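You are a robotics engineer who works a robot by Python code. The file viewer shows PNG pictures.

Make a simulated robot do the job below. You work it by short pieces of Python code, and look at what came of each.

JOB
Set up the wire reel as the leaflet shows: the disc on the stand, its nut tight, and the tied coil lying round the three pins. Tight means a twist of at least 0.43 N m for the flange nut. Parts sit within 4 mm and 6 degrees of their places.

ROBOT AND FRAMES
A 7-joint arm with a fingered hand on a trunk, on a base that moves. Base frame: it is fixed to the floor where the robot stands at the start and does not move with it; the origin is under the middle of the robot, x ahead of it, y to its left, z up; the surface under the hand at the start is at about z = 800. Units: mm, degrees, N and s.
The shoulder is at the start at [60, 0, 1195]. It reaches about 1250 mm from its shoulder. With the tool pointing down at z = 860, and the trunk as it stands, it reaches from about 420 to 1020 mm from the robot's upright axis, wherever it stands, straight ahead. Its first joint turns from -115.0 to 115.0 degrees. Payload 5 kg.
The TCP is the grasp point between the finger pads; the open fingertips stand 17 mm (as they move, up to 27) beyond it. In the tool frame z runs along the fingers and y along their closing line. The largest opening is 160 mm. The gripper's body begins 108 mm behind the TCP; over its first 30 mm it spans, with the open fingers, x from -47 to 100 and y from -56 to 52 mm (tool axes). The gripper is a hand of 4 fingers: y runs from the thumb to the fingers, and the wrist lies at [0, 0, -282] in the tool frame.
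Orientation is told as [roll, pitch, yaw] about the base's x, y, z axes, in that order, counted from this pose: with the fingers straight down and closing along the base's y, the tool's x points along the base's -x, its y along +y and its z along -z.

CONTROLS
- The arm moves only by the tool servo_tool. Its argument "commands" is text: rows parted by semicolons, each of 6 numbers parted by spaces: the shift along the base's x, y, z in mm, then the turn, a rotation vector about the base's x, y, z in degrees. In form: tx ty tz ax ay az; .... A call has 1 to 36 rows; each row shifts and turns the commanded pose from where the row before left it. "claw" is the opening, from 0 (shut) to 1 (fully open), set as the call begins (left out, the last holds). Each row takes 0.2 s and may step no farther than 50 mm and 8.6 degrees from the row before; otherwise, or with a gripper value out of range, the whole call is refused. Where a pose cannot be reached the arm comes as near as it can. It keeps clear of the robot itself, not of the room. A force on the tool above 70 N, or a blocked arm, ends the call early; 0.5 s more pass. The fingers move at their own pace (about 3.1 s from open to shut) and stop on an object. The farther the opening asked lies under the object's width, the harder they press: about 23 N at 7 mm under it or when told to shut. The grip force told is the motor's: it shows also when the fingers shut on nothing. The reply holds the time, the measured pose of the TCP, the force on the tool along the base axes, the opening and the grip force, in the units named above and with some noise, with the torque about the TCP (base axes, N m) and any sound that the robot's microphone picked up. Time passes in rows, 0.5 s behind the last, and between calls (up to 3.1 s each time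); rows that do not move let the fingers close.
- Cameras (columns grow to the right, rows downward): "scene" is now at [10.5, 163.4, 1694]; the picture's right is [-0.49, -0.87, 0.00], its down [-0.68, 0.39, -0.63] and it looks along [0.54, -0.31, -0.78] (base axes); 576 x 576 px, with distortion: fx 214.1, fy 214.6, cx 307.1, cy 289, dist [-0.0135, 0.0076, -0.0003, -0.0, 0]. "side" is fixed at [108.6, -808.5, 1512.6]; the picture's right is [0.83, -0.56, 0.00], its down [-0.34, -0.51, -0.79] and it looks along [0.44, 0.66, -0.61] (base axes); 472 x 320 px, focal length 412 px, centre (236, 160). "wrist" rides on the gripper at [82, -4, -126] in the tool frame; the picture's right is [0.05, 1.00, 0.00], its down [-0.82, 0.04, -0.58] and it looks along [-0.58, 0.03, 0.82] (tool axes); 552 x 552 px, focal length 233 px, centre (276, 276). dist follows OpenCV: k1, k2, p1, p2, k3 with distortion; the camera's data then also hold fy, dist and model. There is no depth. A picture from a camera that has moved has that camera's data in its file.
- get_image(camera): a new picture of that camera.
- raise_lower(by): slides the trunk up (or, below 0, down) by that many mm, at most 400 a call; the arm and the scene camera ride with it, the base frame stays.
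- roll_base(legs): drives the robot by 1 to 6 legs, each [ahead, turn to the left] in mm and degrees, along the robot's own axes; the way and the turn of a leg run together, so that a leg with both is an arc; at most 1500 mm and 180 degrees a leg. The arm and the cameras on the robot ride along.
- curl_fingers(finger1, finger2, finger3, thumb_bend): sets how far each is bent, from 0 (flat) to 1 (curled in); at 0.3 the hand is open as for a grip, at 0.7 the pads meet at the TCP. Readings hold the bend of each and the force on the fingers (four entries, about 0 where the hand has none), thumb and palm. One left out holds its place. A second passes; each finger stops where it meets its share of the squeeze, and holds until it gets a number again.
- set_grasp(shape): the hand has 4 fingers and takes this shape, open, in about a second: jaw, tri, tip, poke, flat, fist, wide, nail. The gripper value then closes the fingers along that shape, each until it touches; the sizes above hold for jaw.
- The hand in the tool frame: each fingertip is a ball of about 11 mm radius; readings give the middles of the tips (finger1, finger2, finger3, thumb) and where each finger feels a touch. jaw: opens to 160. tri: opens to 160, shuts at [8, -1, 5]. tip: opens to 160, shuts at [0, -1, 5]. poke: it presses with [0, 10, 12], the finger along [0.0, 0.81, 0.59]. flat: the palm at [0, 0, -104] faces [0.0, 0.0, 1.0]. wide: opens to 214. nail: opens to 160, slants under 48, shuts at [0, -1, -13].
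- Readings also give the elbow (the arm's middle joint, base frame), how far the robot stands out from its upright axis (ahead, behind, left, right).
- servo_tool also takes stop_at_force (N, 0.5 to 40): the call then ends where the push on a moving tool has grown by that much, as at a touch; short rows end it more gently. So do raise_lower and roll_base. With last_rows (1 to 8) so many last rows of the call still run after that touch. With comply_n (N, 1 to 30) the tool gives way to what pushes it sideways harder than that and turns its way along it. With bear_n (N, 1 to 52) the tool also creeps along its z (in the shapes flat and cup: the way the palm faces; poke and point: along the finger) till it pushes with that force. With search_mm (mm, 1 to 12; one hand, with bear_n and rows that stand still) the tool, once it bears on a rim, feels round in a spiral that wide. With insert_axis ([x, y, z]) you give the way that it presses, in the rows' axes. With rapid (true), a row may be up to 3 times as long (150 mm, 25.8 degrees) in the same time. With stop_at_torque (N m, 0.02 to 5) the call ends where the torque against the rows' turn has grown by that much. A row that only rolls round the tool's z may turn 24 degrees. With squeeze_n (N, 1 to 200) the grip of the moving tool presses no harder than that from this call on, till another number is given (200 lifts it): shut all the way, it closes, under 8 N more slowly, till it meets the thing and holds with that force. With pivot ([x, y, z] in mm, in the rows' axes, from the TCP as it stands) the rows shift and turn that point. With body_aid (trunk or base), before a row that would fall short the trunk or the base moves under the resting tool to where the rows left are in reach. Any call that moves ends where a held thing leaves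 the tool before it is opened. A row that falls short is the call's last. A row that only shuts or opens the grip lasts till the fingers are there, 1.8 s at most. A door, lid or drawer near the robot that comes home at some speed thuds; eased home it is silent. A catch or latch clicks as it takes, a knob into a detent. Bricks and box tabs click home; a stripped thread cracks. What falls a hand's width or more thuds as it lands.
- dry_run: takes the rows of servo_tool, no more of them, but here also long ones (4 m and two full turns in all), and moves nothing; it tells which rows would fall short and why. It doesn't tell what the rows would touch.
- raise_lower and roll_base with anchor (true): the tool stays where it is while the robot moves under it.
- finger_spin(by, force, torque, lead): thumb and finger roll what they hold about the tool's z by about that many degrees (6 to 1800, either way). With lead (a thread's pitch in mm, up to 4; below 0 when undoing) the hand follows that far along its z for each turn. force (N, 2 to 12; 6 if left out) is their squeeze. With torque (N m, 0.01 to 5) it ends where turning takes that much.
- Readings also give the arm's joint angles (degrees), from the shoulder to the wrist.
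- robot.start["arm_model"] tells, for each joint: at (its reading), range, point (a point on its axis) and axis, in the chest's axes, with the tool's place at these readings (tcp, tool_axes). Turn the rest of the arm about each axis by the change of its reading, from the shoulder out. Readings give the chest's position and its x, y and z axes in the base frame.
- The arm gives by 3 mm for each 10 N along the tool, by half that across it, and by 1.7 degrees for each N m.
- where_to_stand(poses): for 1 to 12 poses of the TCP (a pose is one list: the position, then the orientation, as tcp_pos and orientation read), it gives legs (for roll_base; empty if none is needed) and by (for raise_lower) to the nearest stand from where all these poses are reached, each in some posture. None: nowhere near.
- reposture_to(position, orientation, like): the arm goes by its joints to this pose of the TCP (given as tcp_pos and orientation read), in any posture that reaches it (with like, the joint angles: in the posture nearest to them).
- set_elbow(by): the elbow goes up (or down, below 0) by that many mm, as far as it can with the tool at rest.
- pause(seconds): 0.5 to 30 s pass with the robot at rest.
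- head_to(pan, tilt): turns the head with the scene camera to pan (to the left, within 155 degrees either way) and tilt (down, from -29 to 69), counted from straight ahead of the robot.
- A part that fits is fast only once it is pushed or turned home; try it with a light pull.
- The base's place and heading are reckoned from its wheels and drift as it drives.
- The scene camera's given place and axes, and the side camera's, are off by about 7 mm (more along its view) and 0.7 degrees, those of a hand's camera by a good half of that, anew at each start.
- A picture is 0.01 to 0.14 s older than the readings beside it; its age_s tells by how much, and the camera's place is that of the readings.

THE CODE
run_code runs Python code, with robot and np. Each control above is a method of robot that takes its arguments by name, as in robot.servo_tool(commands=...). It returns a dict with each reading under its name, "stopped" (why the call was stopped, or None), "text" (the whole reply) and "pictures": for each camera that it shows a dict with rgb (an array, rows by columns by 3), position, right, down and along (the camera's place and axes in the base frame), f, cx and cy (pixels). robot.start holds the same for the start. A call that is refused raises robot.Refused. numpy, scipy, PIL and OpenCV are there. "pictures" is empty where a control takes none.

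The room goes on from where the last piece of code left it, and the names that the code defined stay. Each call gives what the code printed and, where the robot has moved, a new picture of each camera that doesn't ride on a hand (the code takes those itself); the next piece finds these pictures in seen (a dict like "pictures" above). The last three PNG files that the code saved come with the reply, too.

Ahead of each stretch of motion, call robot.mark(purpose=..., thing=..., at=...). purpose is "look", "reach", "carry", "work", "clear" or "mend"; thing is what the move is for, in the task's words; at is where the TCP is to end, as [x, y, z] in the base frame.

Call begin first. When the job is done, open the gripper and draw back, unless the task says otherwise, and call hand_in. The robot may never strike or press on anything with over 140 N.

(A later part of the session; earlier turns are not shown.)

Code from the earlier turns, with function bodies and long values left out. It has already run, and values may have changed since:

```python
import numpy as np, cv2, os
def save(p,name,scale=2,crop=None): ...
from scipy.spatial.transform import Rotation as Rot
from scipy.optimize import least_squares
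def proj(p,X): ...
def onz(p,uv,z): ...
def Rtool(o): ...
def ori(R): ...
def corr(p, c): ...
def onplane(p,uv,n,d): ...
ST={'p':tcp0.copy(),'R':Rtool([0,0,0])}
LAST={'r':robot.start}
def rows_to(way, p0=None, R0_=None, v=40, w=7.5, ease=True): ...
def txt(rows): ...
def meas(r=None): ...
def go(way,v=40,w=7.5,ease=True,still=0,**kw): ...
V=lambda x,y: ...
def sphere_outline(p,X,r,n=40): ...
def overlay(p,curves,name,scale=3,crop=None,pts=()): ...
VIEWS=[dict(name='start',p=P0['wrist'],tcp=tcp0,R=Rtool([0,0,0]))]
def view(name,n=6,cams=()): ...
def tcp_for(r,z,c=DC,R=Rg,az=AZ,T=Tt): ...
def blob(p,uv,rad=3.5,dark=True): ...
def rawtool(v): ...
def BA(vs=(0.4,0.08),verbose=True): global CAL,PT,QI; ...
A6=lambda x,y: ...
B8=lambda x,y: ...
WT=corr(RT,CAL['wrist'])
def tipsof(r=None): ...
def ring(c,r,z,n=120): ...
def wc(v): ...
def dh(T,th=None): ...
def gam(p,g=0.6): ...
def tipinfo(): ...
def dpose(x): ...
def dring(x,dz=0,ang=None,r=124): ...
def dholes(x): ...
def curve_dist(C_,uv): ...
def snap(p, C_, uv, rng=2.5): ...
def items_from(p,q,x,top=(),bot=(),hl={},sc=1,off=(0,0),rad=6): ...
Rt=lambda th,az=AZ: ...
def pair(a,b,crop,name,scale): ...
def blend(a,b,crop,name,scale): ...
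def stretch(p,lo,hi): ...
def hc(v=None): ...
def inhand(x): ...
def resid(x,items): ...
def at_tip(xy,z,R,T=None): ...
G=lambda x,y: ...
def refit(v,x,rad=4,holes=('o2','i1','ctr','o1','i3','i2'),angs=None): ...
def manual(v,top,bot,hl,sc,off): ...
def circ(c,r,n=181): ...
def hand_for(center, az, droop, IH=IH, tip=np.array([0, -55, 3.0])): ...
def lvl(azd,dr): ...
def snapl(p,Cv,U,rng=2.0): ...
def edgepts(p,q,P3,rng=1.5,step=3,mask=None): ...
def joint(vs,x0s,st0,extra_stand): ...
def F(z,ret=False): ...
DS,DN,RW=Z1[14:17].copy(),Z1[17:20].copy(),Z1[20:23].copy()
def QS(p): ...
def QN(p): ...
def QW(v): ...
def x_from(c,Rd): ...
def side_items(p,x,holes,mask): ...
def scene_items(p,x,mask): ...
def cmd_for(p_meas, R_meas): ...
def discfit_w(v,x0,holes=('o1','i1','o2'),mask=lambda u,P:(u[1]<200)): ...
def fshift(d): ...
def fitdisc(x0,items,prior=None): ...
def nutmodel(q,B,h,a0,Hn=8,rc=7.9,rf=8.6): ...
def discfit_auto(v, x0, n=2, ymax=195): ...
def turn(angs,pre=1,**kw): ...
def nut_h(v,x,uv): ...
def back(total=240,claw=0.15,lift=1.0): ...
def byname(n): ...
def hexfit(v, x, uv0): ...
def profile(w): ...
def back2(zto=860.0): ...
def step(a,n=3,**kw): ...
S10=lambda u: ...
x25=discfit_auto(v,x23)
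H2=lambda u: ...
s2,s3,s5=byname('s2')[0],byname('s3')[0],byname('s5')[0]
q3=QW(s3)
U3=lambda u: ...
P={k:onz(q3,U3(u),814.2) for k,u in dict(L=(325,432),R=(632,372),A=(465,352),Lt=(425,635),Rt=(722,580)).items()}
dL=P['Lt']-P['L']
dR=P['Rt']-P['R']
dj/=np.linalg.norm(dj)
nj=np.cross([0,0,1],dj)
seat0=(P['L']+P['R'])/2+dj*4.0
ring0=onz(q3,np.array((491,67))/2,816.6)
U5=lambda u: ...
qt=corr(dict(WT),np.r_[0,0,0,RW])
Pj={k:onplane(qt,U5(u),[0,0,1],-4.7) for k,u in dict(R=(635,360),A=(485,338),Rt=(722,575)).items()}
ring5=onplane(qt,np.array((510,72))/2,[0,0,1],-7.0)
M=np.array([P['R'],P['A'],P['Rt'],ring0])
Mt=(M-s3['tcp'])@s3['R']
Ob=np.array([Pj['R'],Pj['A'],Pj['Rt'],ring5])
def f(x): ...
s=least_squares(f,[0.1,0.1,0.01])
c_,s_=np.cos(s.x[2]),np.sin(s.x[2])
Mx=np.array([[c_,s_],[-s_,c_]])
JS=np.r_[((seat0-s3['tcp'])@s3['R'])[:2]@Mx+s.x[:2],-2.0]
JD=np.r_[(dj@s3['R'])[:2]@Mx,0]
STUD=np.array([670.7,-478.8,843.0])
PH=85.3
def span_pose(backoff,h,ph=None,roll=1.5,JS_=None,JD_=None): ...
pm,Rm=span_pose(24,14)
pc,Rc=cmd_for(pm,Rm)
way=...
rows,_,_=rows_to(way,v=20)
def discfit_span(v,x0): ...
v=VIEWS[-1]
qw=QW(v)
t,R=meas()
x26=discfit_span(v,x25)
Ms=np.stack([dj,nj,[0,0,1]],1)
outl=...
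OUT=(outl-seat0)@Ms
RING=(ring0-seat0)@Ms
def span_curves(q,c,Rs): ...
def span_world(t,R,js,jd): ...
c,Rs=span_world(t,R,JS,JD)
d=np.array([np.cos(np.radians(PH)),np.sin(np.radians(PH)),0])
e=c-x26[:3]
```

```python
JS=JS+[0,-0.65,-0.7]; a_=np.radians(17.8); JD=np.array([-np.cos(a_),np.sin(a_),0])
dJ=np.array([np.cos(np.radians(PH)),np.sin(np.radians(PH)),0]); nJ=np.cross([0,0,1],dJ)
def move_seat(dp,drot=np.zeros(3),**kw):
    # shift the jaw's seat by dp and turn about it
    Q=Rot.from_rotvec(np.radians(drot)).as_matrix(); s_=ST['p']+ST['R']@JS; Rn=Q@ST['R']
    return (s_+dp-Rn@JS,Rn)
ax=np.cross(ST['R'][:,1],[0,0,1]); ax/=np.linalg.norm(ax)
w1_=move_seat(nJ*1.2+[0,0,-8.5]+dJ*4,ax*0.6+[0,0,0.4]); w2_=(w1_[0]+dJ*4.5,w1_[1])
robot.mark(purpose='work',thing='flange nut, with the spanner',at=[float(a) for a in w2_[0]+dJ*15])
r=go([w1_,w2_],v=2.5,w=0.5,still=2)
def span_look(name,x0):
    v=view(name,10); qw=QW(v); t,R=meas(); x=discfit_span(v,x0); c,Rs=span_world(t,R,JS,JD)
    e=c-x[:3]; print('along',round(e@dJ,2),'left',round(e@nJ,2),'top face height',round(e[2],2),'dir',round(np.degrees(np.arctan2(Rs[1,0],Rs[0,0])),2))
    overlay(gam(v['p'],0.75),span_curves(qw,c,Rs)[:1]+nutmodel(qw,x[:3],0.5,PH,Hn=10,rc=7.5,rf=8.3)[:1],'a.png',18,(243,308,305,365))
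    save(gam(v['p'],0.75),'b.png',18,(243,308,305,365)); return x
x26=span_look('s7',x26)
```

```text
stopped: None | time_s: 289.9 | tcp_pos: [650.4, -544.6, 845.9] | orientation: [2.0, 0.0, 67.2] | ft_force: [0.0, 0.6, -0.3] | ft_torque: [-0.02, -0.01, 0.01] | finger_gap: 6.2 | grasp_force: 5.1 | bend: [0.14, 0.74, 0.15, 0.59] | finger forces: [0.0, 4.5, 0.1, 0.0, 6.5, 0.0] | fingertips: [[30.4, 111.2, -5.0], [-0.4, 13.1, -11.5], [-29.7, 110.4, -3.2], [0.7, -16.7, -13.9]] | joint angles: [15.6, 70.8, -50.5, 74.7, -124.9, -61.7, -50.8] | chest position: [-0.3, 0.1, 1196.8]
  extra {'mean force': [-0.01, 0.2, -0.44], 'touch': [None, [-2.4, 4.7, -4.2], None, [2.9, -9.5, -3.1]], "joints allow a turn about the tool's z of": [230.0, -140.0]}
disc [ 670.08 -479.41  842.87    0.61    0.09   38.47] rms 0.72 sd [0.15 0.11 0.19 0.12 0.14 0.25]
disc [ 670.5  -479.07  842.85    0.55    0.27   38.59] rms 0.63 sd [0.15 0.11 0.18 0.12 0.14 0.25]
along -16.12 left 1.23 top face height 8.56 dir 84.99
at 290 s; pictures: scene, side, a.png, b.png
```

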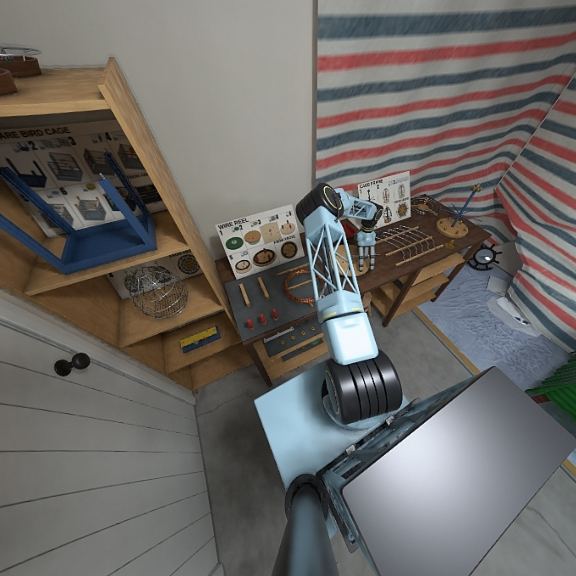

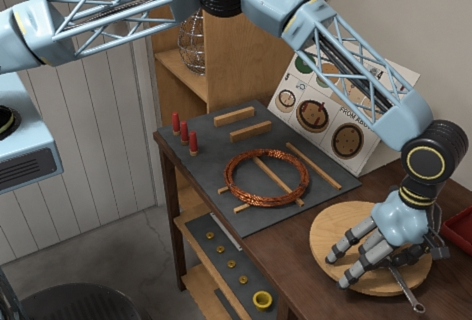

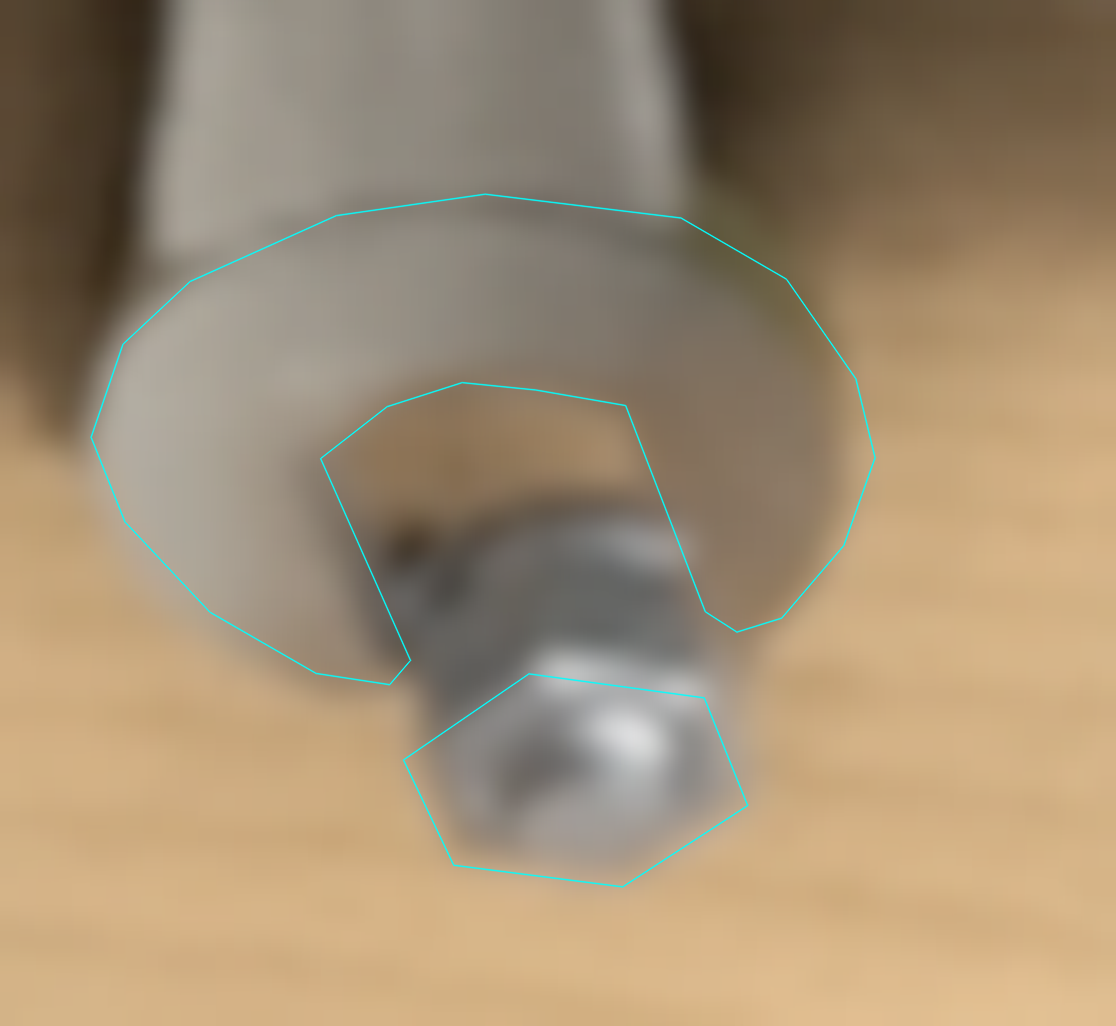

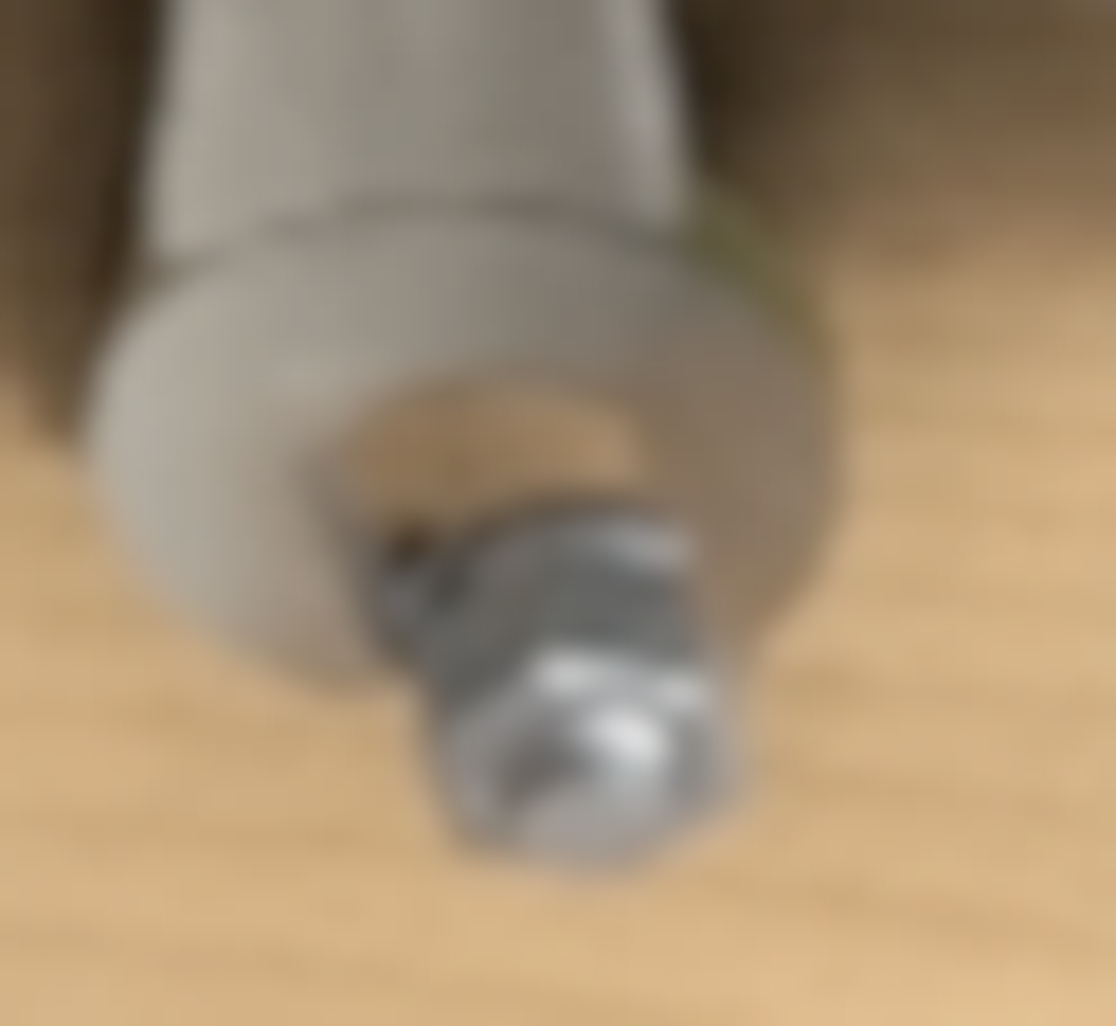

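```python
JS=JS+[0,-0.8,0]
r=go([(ST['p']+dJ*16+[0,0,0.3],None)],v=1.2,ease=False,stop_at_force=2.2)
x26=span_look('s8',x26)
```

```text
stopped: stopped in row 12: the force on the tool changed by as much as was asked; the commanded pose now lies on the row's line, as far along as the tool got | time_s: 292.8 | tcp_pos: [651.1, -534.2, 846.9] | orientation: [2.3, -0.1, 67.3] | ft_force: [-0.5, -0.4, 0.8] | ft_torque: [0.09, 0.16, 0.06] | finger_gap: 5.2 | grasp_force: 9.8 | bend: [0.26, 0.74, 0.25, 0.59] | finger forces: [0.4, 10.9, 1.4, 0.1, 12.3, 0.1] | fingertips: [[29.7, 94.7, 4.5], [0.0, 12.9, -11.4], [-30.1, 98.1, 3.1], [0.7, -16.7, -13.9]] | joint angles: [14.5, 70.3, -50.5, 76.0, -124.9, -61.4, -50.7] | chest position: [-0.5, 0.2, 1196.8]
  extra {'touch': [[27.5, 93.3, 12.8], [-1.2, 4.6, -3.6], [-31.3, 97.0, 11.7], [1.5, -8.5, -2.7]], "joints allow a turn about the tool's z of": [230.0, -140.0], 'stopped in row 12': "the force on the tool changed by as much as was asked; the commanded pose now lies on the row's line, as far along as the tool got"}
disc [ 670.75 -479.21  843.94    0.56   -0.18   39.55] rms 2.71 sd [0.26 0.17 0.26 0.2  0.25 0.43]
disc [ 670.57 -479.5   844.56    0.5    -1.23   39.35] rms 1.35 sd [0.25 0.15 0.21 0.15 0.2  0.29]
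along -5.5 left 0.79 top face height 7.92 dir 85.09
at 293 s; pictures: scene, side, a.png, b.png
```

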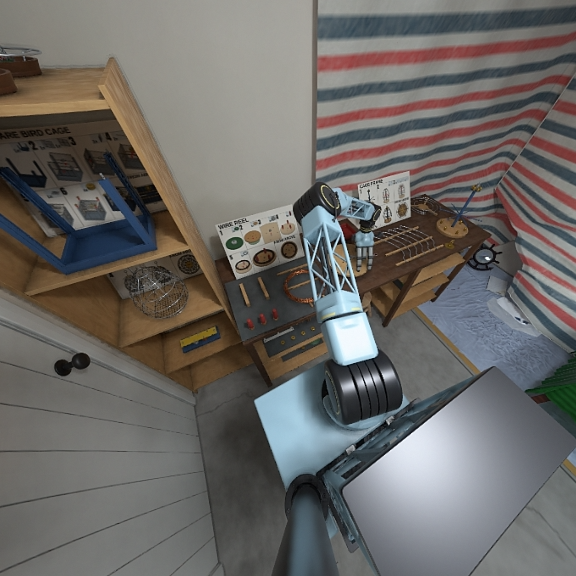

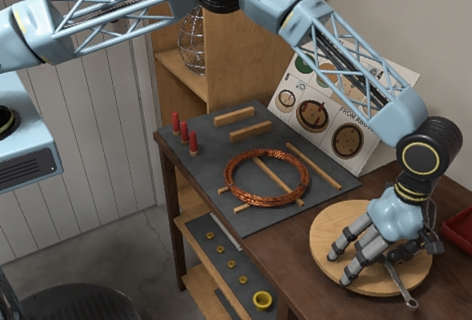

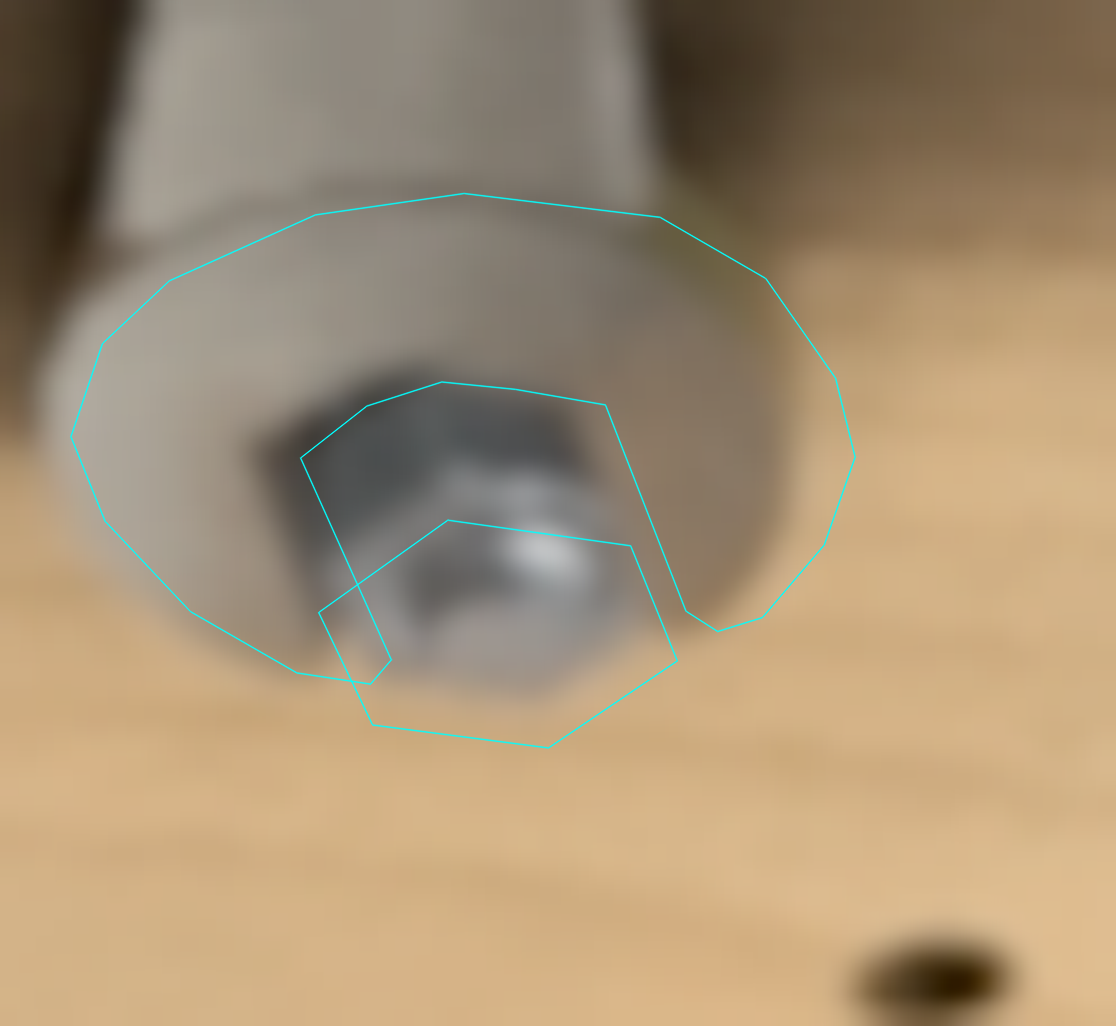

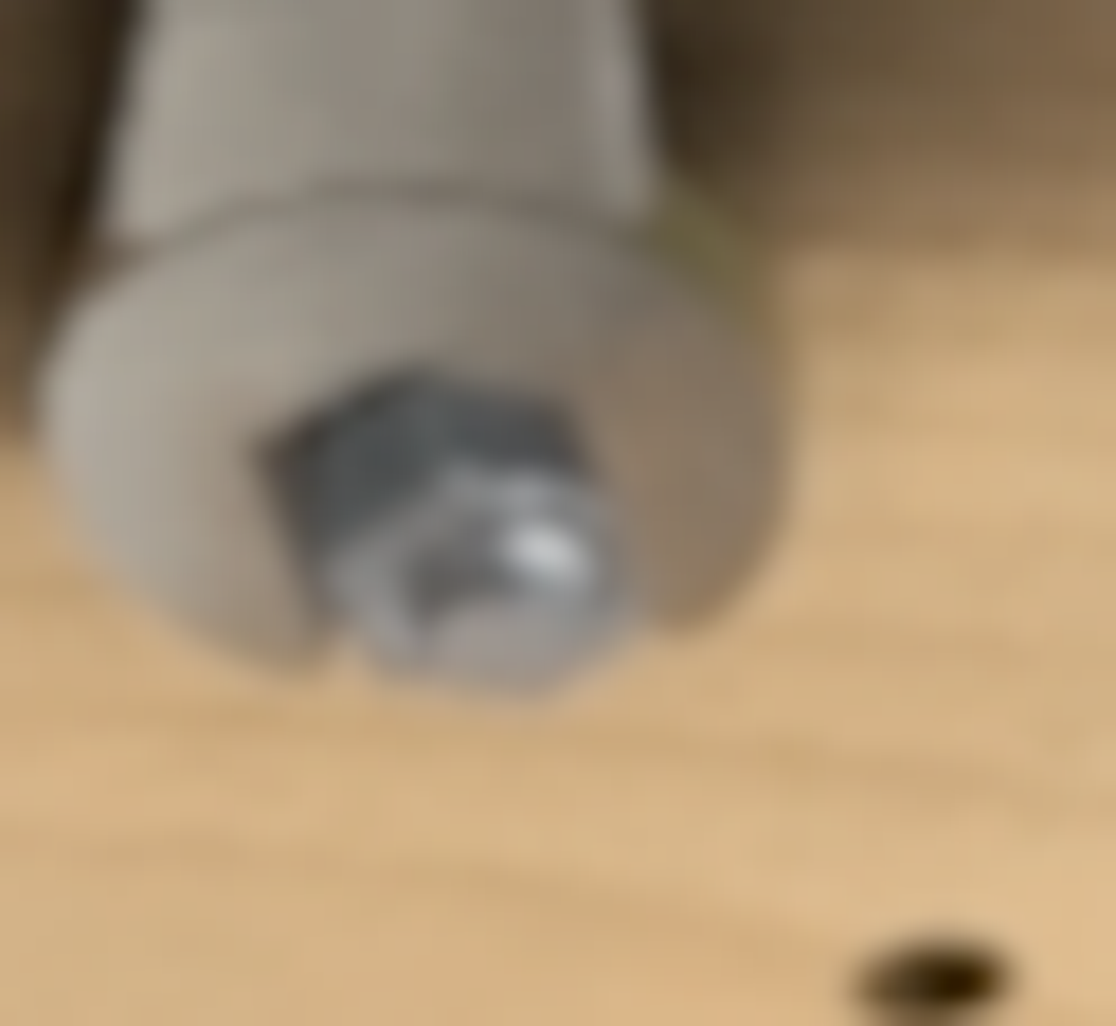

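```python
JS=JS+[0.5,-1.6,0]
t,R=meas(); ST['p'],ST['R']=t,R
ax=R[:,0]*np.sign(np.cross(R[:,1],[0,0,1])@R[:,0])
w1_=move_seat(dJ*1.0+[0,0,0.5],ax*2.6); w2_=(w1_[0]+dJ*2.8,w1_[1])
r=go([w1_,w2_],v=1.2,w=0.8,ease=False,stop_at_force=4.5)
x26=span_look('s9',x25); save(gam(VIEWS[-1]['p'],0.75),'c.png',2)
```

```text
stopped: None | time_s: 294.2 | tcp_pos: [651.7, -532.3, 847.5] | orientation: [4.4, 0.1, 67.4] | ft_force: [-0.9, -3.5, -0.8] | ft_torque: [0.0, -0.03, -0.03] | finger_gap: 5.1 | grasp_force: 4.7 | bend: [0.16, 0.73, 0.15, 0.59] | finger forces: [0.0, 5.8, 0.1, 0.0, 10.3, 0.0] | fingertips: [[30.1, 108.8, -3.3], [0.1, 13.1, -12.0], [-29.4, 108.5, -2.7], [0.7, -16.7, -13.9]] | joint angles: [14.4, 71.2, -51.1, 74.5, -126.3, -63.5, -49.1] | chest position: [-0.5, 0.1, 1197.3]
  extra {'touch': [None, [0.7, 5.3, -3.0], None, [2.4, -8.0, -3.0]], "joints allow a turn about the tool's z of": [230.0, -140.0]}
disc [ 670.95 -479.71  843.64    0.5     0.15   38.36] rms 1.34 sd [0.19 0.13 0.16 0.12 0.17 0.26]
disc [ 671.36 -480.3   843.99    0.45    0.28   38.79] rms 0.86 sd [0.16 0.12 0.16 0.12 0.15 0.29]
along -3.81 left -0.27 top face height 8.87 dir 85.15
at 294 s; pictures: scene, side, a.png, b.png, c.png
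```

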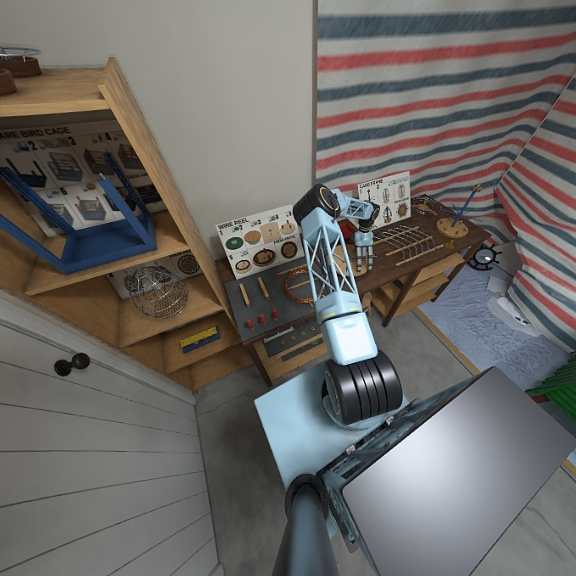

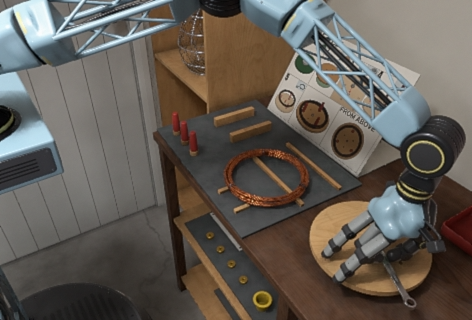

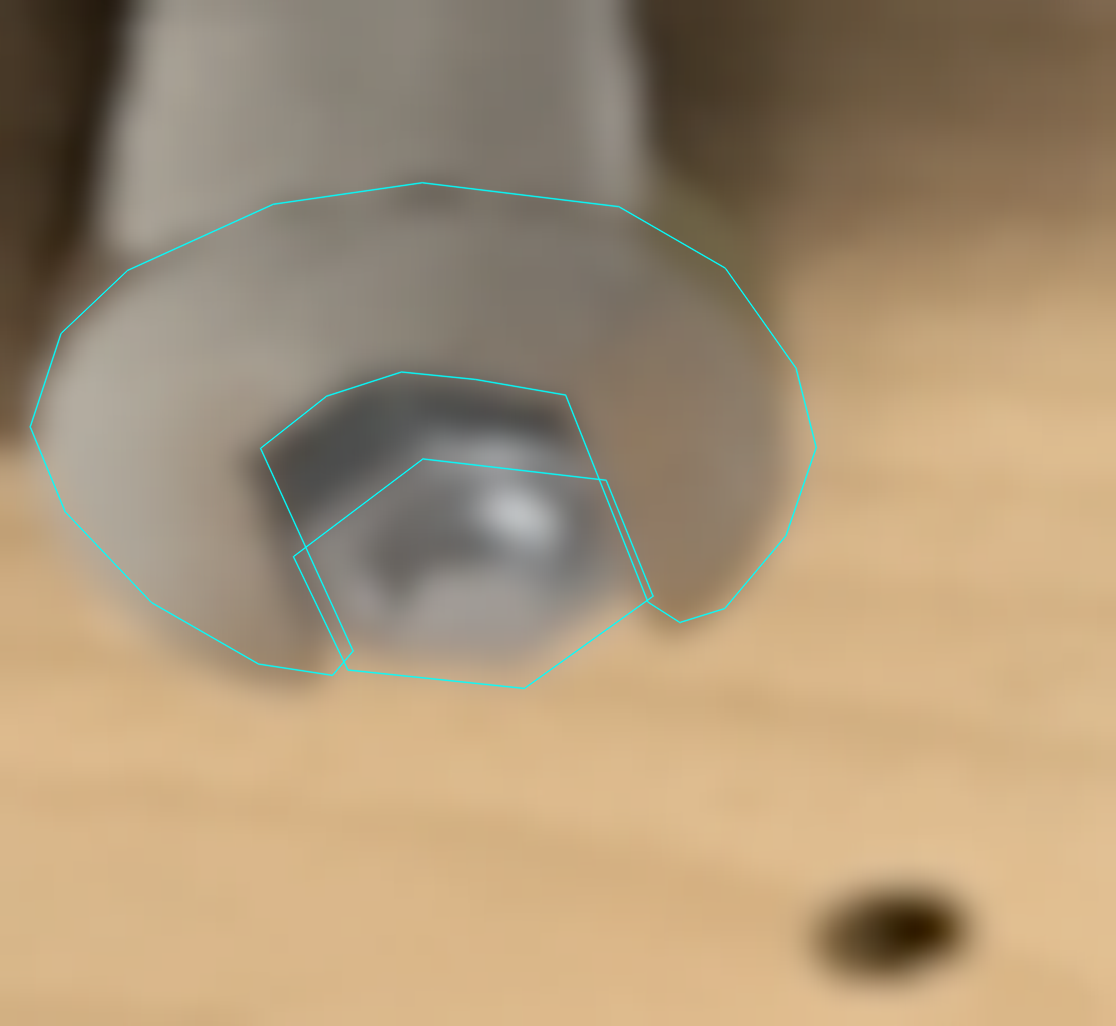

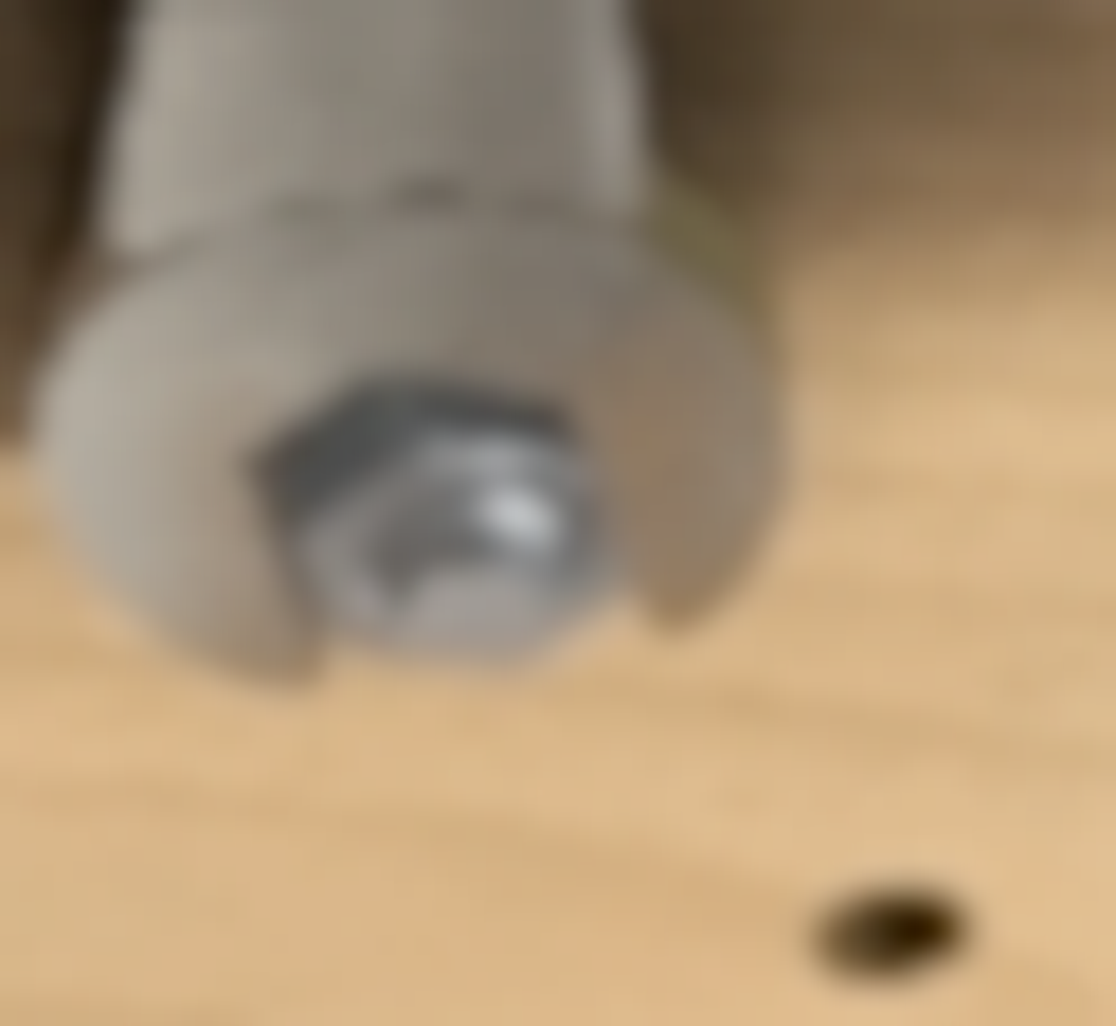

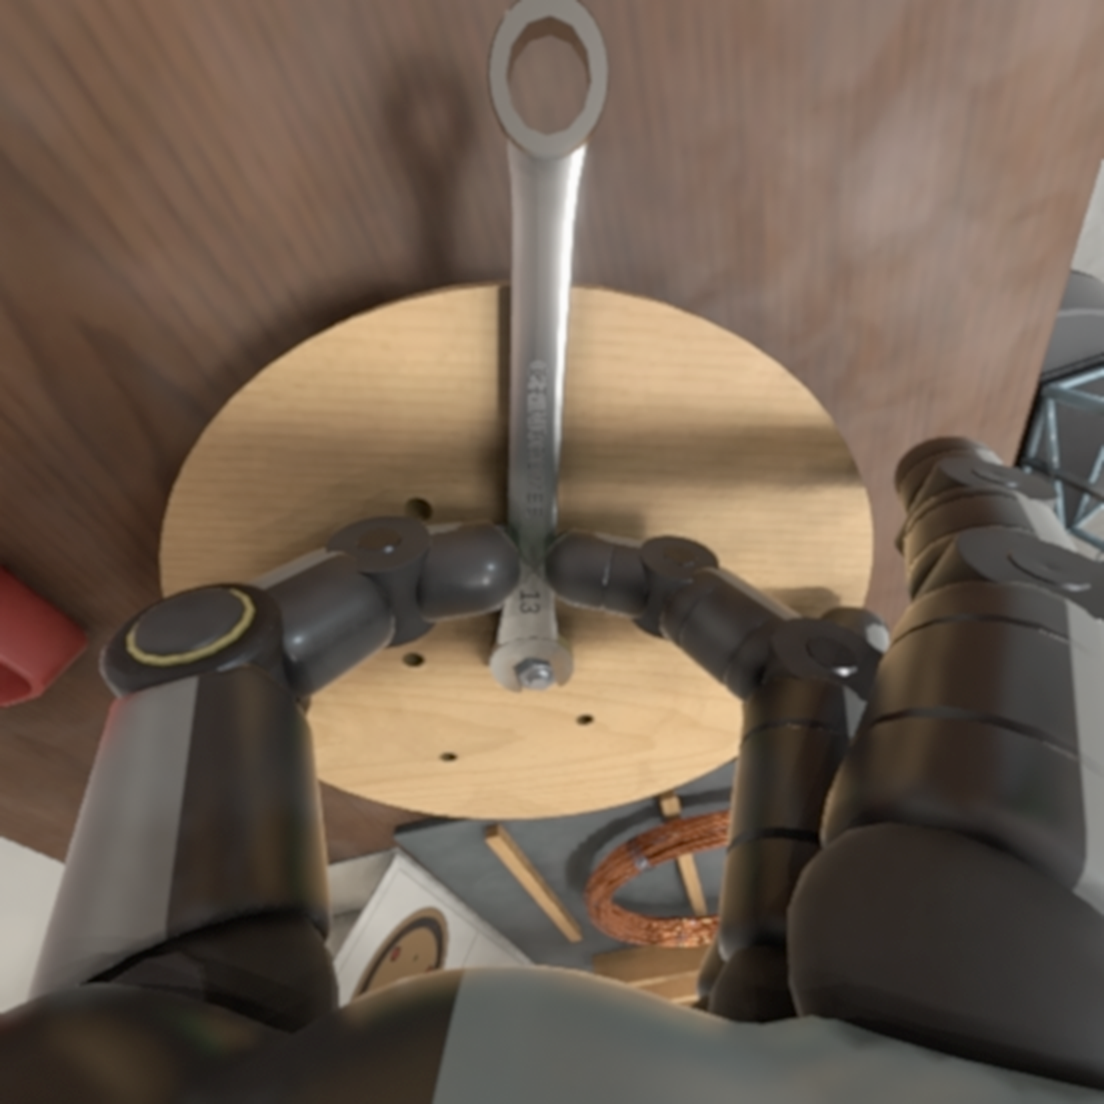

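```python
PIV=np.array([671.2,-479.8,850.])
def twist(r):
    t=np.array(r['tcp_pos']); F=np.array(r.get('mean force',r['ft_force'])); T=np.array(r['ft_torque'])
    m=np.cross(t-PIV,F)[2]; print('stop',r['stopped'] and r['stopped'][:20],'yaw',r['orientation'],'tcp',t,'F',F,'T',T,'twist',round(m+T[2],3),'grip',r['grasp_force'],r['finger forces'],r.get('touch'),[k for k in r if 'sound' in k or 'heard' in k]); return m+T[2]
def swing(a,n,still=0,extra=np.zeros(3),**kw):
    way=[]
    for i in range(1,n+1):
        Q=Rot.from_rotvec([0,0,np.radians(-a*i/n)]).as_matrix(); way.append((PIV+Q@(ST['p']-PIV)+extra*i/n,Q@ST['R']))
    P=[ST['p']]+[w[0] for w in way]; rows=np.array([np.r_[P[i+1]-P[i],0,0,-a/n] for i in range(n)])
    if still: rows=np.r_[rows,np.zeros((still,6))]
    r=robot.servo_tool(commands=txt(rows),**kw); LAST['r']=r
    if r['stopped']: ST['p'],ST['R']=meas(r)
    else: ST['p'],ST['R']=way[-1]
    return r
r=swing(3,3,still=3,extra=-dJ*0.5); twist(r)
r=swing(3,3,still=3,stop_at_force=8); twist(r)
v=view('s10',4); save(gam(v['p'],0.75),'b.png',10,(215,255,325,365))
```

```text
stop None yaw [4.7, 0.1, 64.6] tcp [ 647.5 -529.3  846.3] F [ 1.43 -1.63 -0.59] T [ 0.08 -0.01  0.04] twist 109.456 grip 10.0 [0.0, 7.1, 0.7, 0.0, 14.0, 0.0] [None, [-3.3, 4.4, -2.4], [-30.3, 98.4, 11.6], [3.4, -9.6, -3.5]] []
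stop None yaw [4.8, 0.0, 61.9] tcp [ 647.  -527.8  847.1] F [ 2.13 -2.18  0.31] T [0.12 0.11 0.09] twist 155.086 grip 10.7 [0.5, 6.7, 0.8, 0.0, 13.7, 0.1] [[28.8, 93.1, 14.2], [-2.2, 5.3, -2.0], [-29.6, 95.2, 13.3], [2.9, -9.6, -3.5]] []
at 297 s; pictures: scene, side, b.png
```

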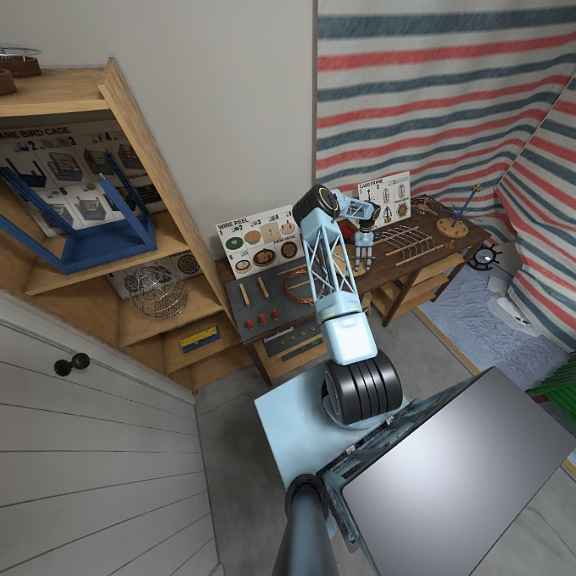

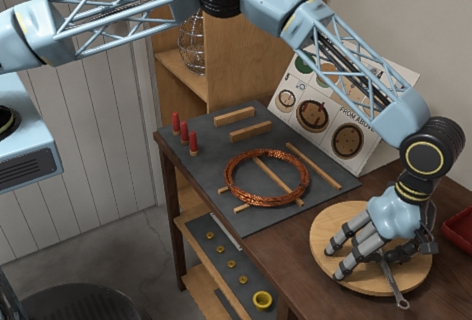

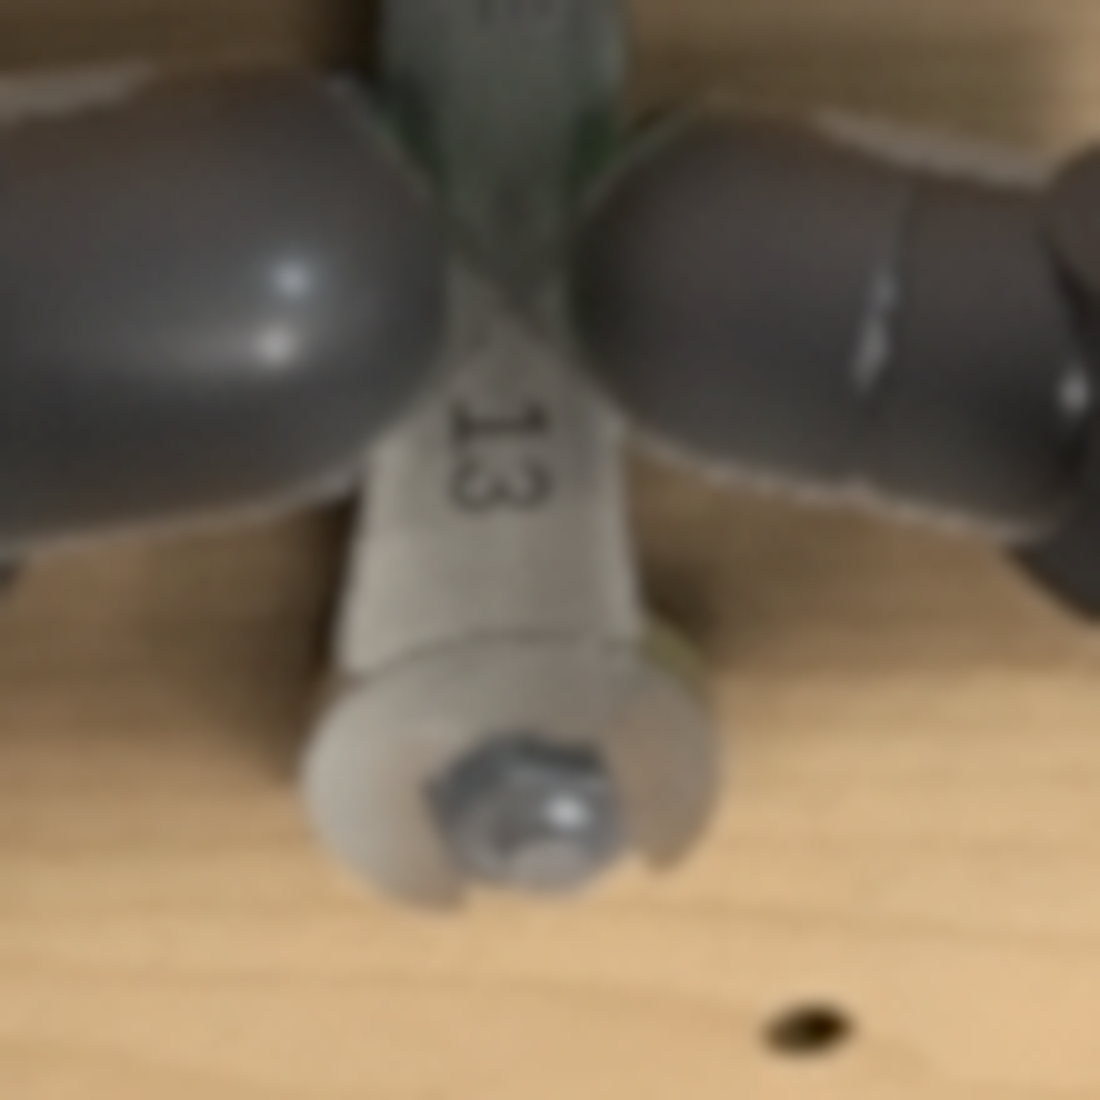

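```python
def twist(r):
    t=np.array(r['tcp_pos']); F=np.array(r.get('mean force',r['ft_force'])); T=np.array(r['ft_torque'])
    m=np.cross(t-PIV,F)[2]/1000; print('stop',r['stopped'] and r['stopped'][:20],'ori',r['orientation'],'tcp',t,'F',F,'T',T,'twist',round(m+T[2],3),'grip',r['grasp_force'],r['finger forces'],r.get('touch'),[k for k in r if 'sound' in k or 'heard' in k]); return m+T[2]
prev=0.24
for k in range(4):
    r=swing(3,3,still=2,stop_at_force=6); tw=twist(r)
    if tw>0.58 or r['stopped'] or r['finger forces'][4]<2: break
v=view('s11',4,['side']); save(gam(v['p'],0.75),'b.png',10,(215,255,325,365)); x27=discfit_span(v,x26)
```

```text
stop None ori [5.0, -0.1, 58.6] tcp [ 643.6 -527.7  847. ] F [ 1.68 -3.45  0.55] T [0.11 0.05 0.15] twist 0.326 grip 10.1 [0.4, 7.1, 0.8, 0.0, 16.6, 0.1] [[28.8, 92.5, 13.6], [-4.7, 5.1, -2.0], [-29.5, 95.2, 14.3], [2.8, -8.8, -3.2]] []
stop None ori [4.9, 0.1, 55.9] tcp [ 643.  -525.3  847.1] F [ 1.46 -5.74  0.28] T [0.12 0.07 0.11] twist 0.338 grip 9.9 [0.5, 6.8, 0.8, 0.0, 17.5, 0.1] [[30.7, 94.0, 14.2], [-6.4, 6.2, -1.7], [-29.8, 95.8, 14.4], [4.1, -9.6, -3.1]] []
stop None ori [4.7, 0.0, 52.9] tcp [ 641.6 -524.1  847.2] F [ 2.65 -5.05  0.16] T [0.08 0.07 0.14] twist 0.407 grip 9.3 [0.5, 6.4, 0.9, 0.1, 17.8, 0.0] [[30.4, 94.3, 13.5], [-6.0, 5.1, -1.6], [-30.1, 95.3, 13.5], [3.9, -8.3, -2.4]] []
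stop None ori [4.6, 0.0, 49.9] tcp [ 638.9 -523.8  847.3] F [ 5.21 -5.5  -0.29] T [0.12 0.06 0.1 ] twist 0.507 grip 10.0 [0.5, 6.1, 0.8, 0.0, 18.5, 0.0] [[29.0, 94.9, 13.4], [-6.0, 5.3, -2.0], [-29.6, 95.4, 14.2], [2.9, -10.2, -3.3]] []
disc [ 671.   -479.92  844.31   -0.08   -0.2    30.27] rms 7.71 sd [0.22 0.13 0.29 0.16 0.18 0.85]
disc [ 670.77 -480.09  843.62    0.11   -0.5    27.6 ] rms 1.64 sd [0.26 0.17 0.26 0.17 0.16 0.33]
at 302 s; pictures: scene, side, b.png
```

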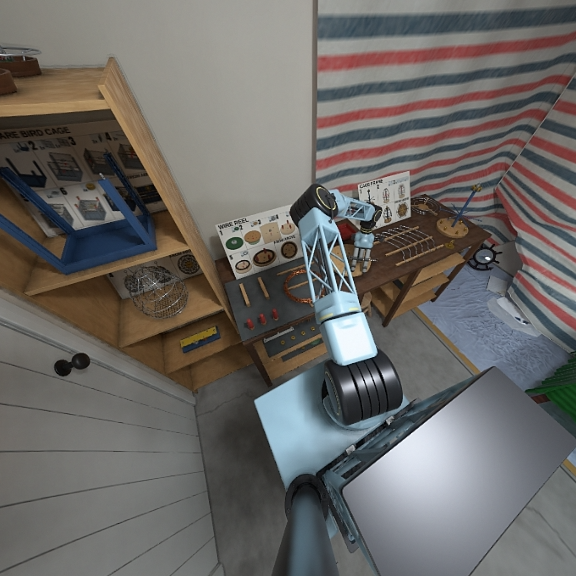

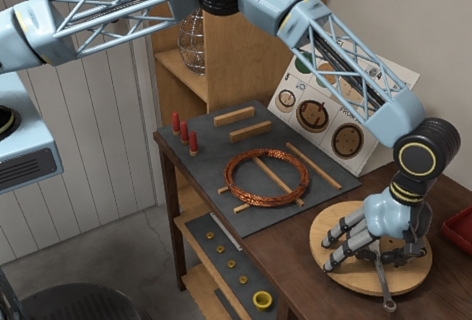

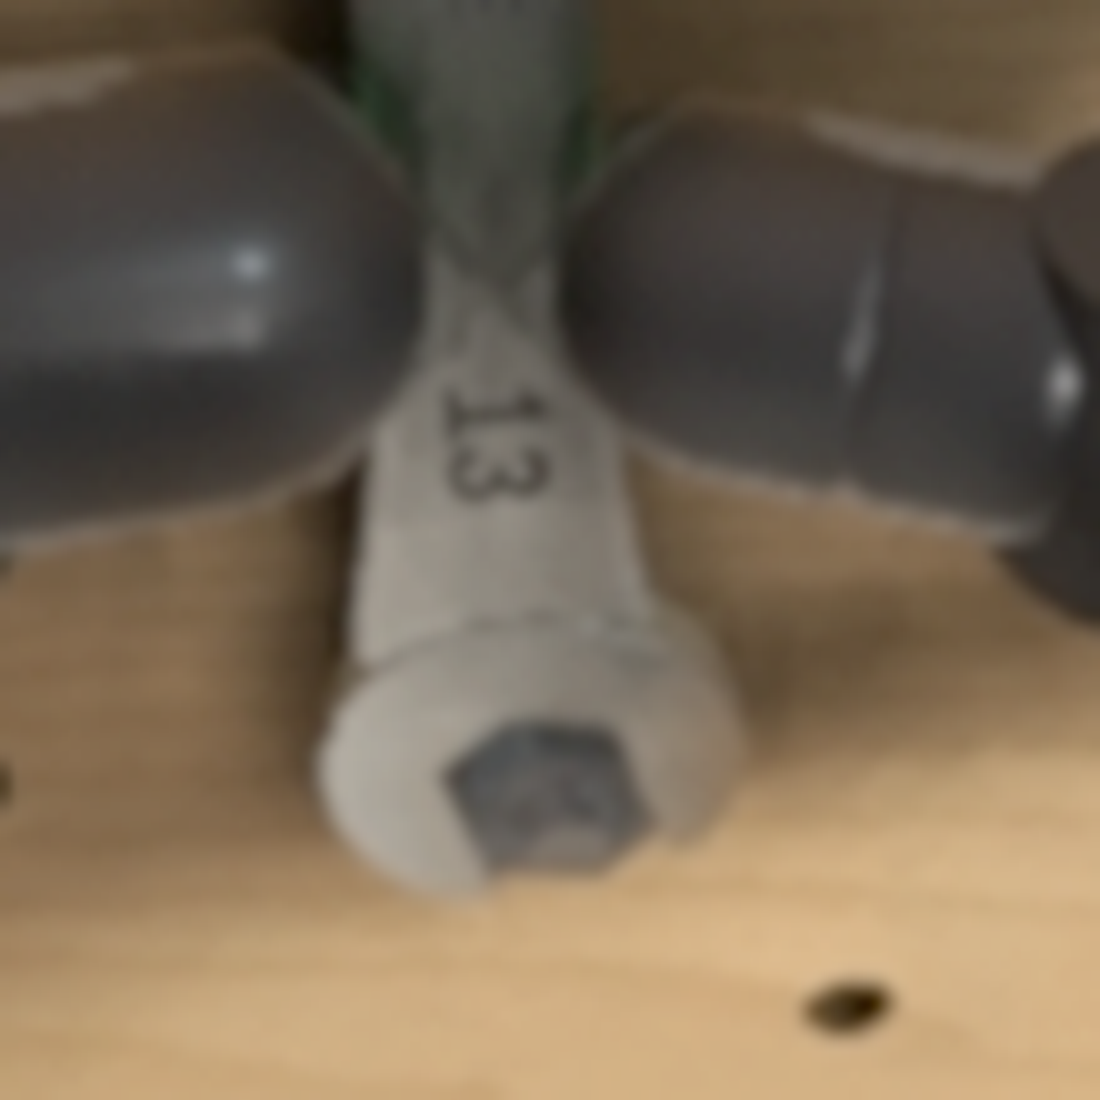

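```python
for k in range(4):
    r=swing(3,3,still=3,stop_at_force=6); tw=twist(r)
    if tw>0.64 or r['stopped'] or r['finger forces'][4]<2: break
v=view('s12',4,['side']); save(gam(v['p'],0.75),'b.png',10,(215,255,325,365)); x27=discfit_span(v,x27+[0,0,0,0,0,-3*(k+1)])
```

```text
stop None ori [4.8, 0.2, 47.0] tcp [ 637.5 -520.8  847.1] F [ 4.81 -5.83 -0.28] T [0.12 0.01 0.16] twist 0.554 grip 10.0 [0.5, 5.3, 0.7, 0.1, 20.5, 0.0] [[30.6, 94.2, 14.2], [-5.3, 3.7, -2.3], [-29.8, 95.9, 14.6], [3.8, -10.1, -2.0]] []
stop None ori [4.7, 0.0, 44.0] tcp [ 635.  -519.8  848.8] F [ 5.86 -6.89 -0.18] T [0.12 0.   0.16] twist 0.644 grip 9.7 [0.6, 5.3, 0.6, 0.0, 21.2, 0.0] [[29.7, 94.3, 13.9], [-6.2, 3.9, -2.4], [-30.7, 95.1, 13.6], [3.6, -11.5, -1.9]] []
disc [ 670.58 -479.63  843.26    0.78   -0.33   24.39] rms 1.99 sd [0.31 0.22 0.35 0.2  0.17 0.33]
disc [ 670.39 -479.26  843.42    0.67   -0.27   24.05] rms 1.57 sd [0.22 0.18 0.21 0.17 0.15 0.27]
at 305 s; pictures: scene, side, b.png
```

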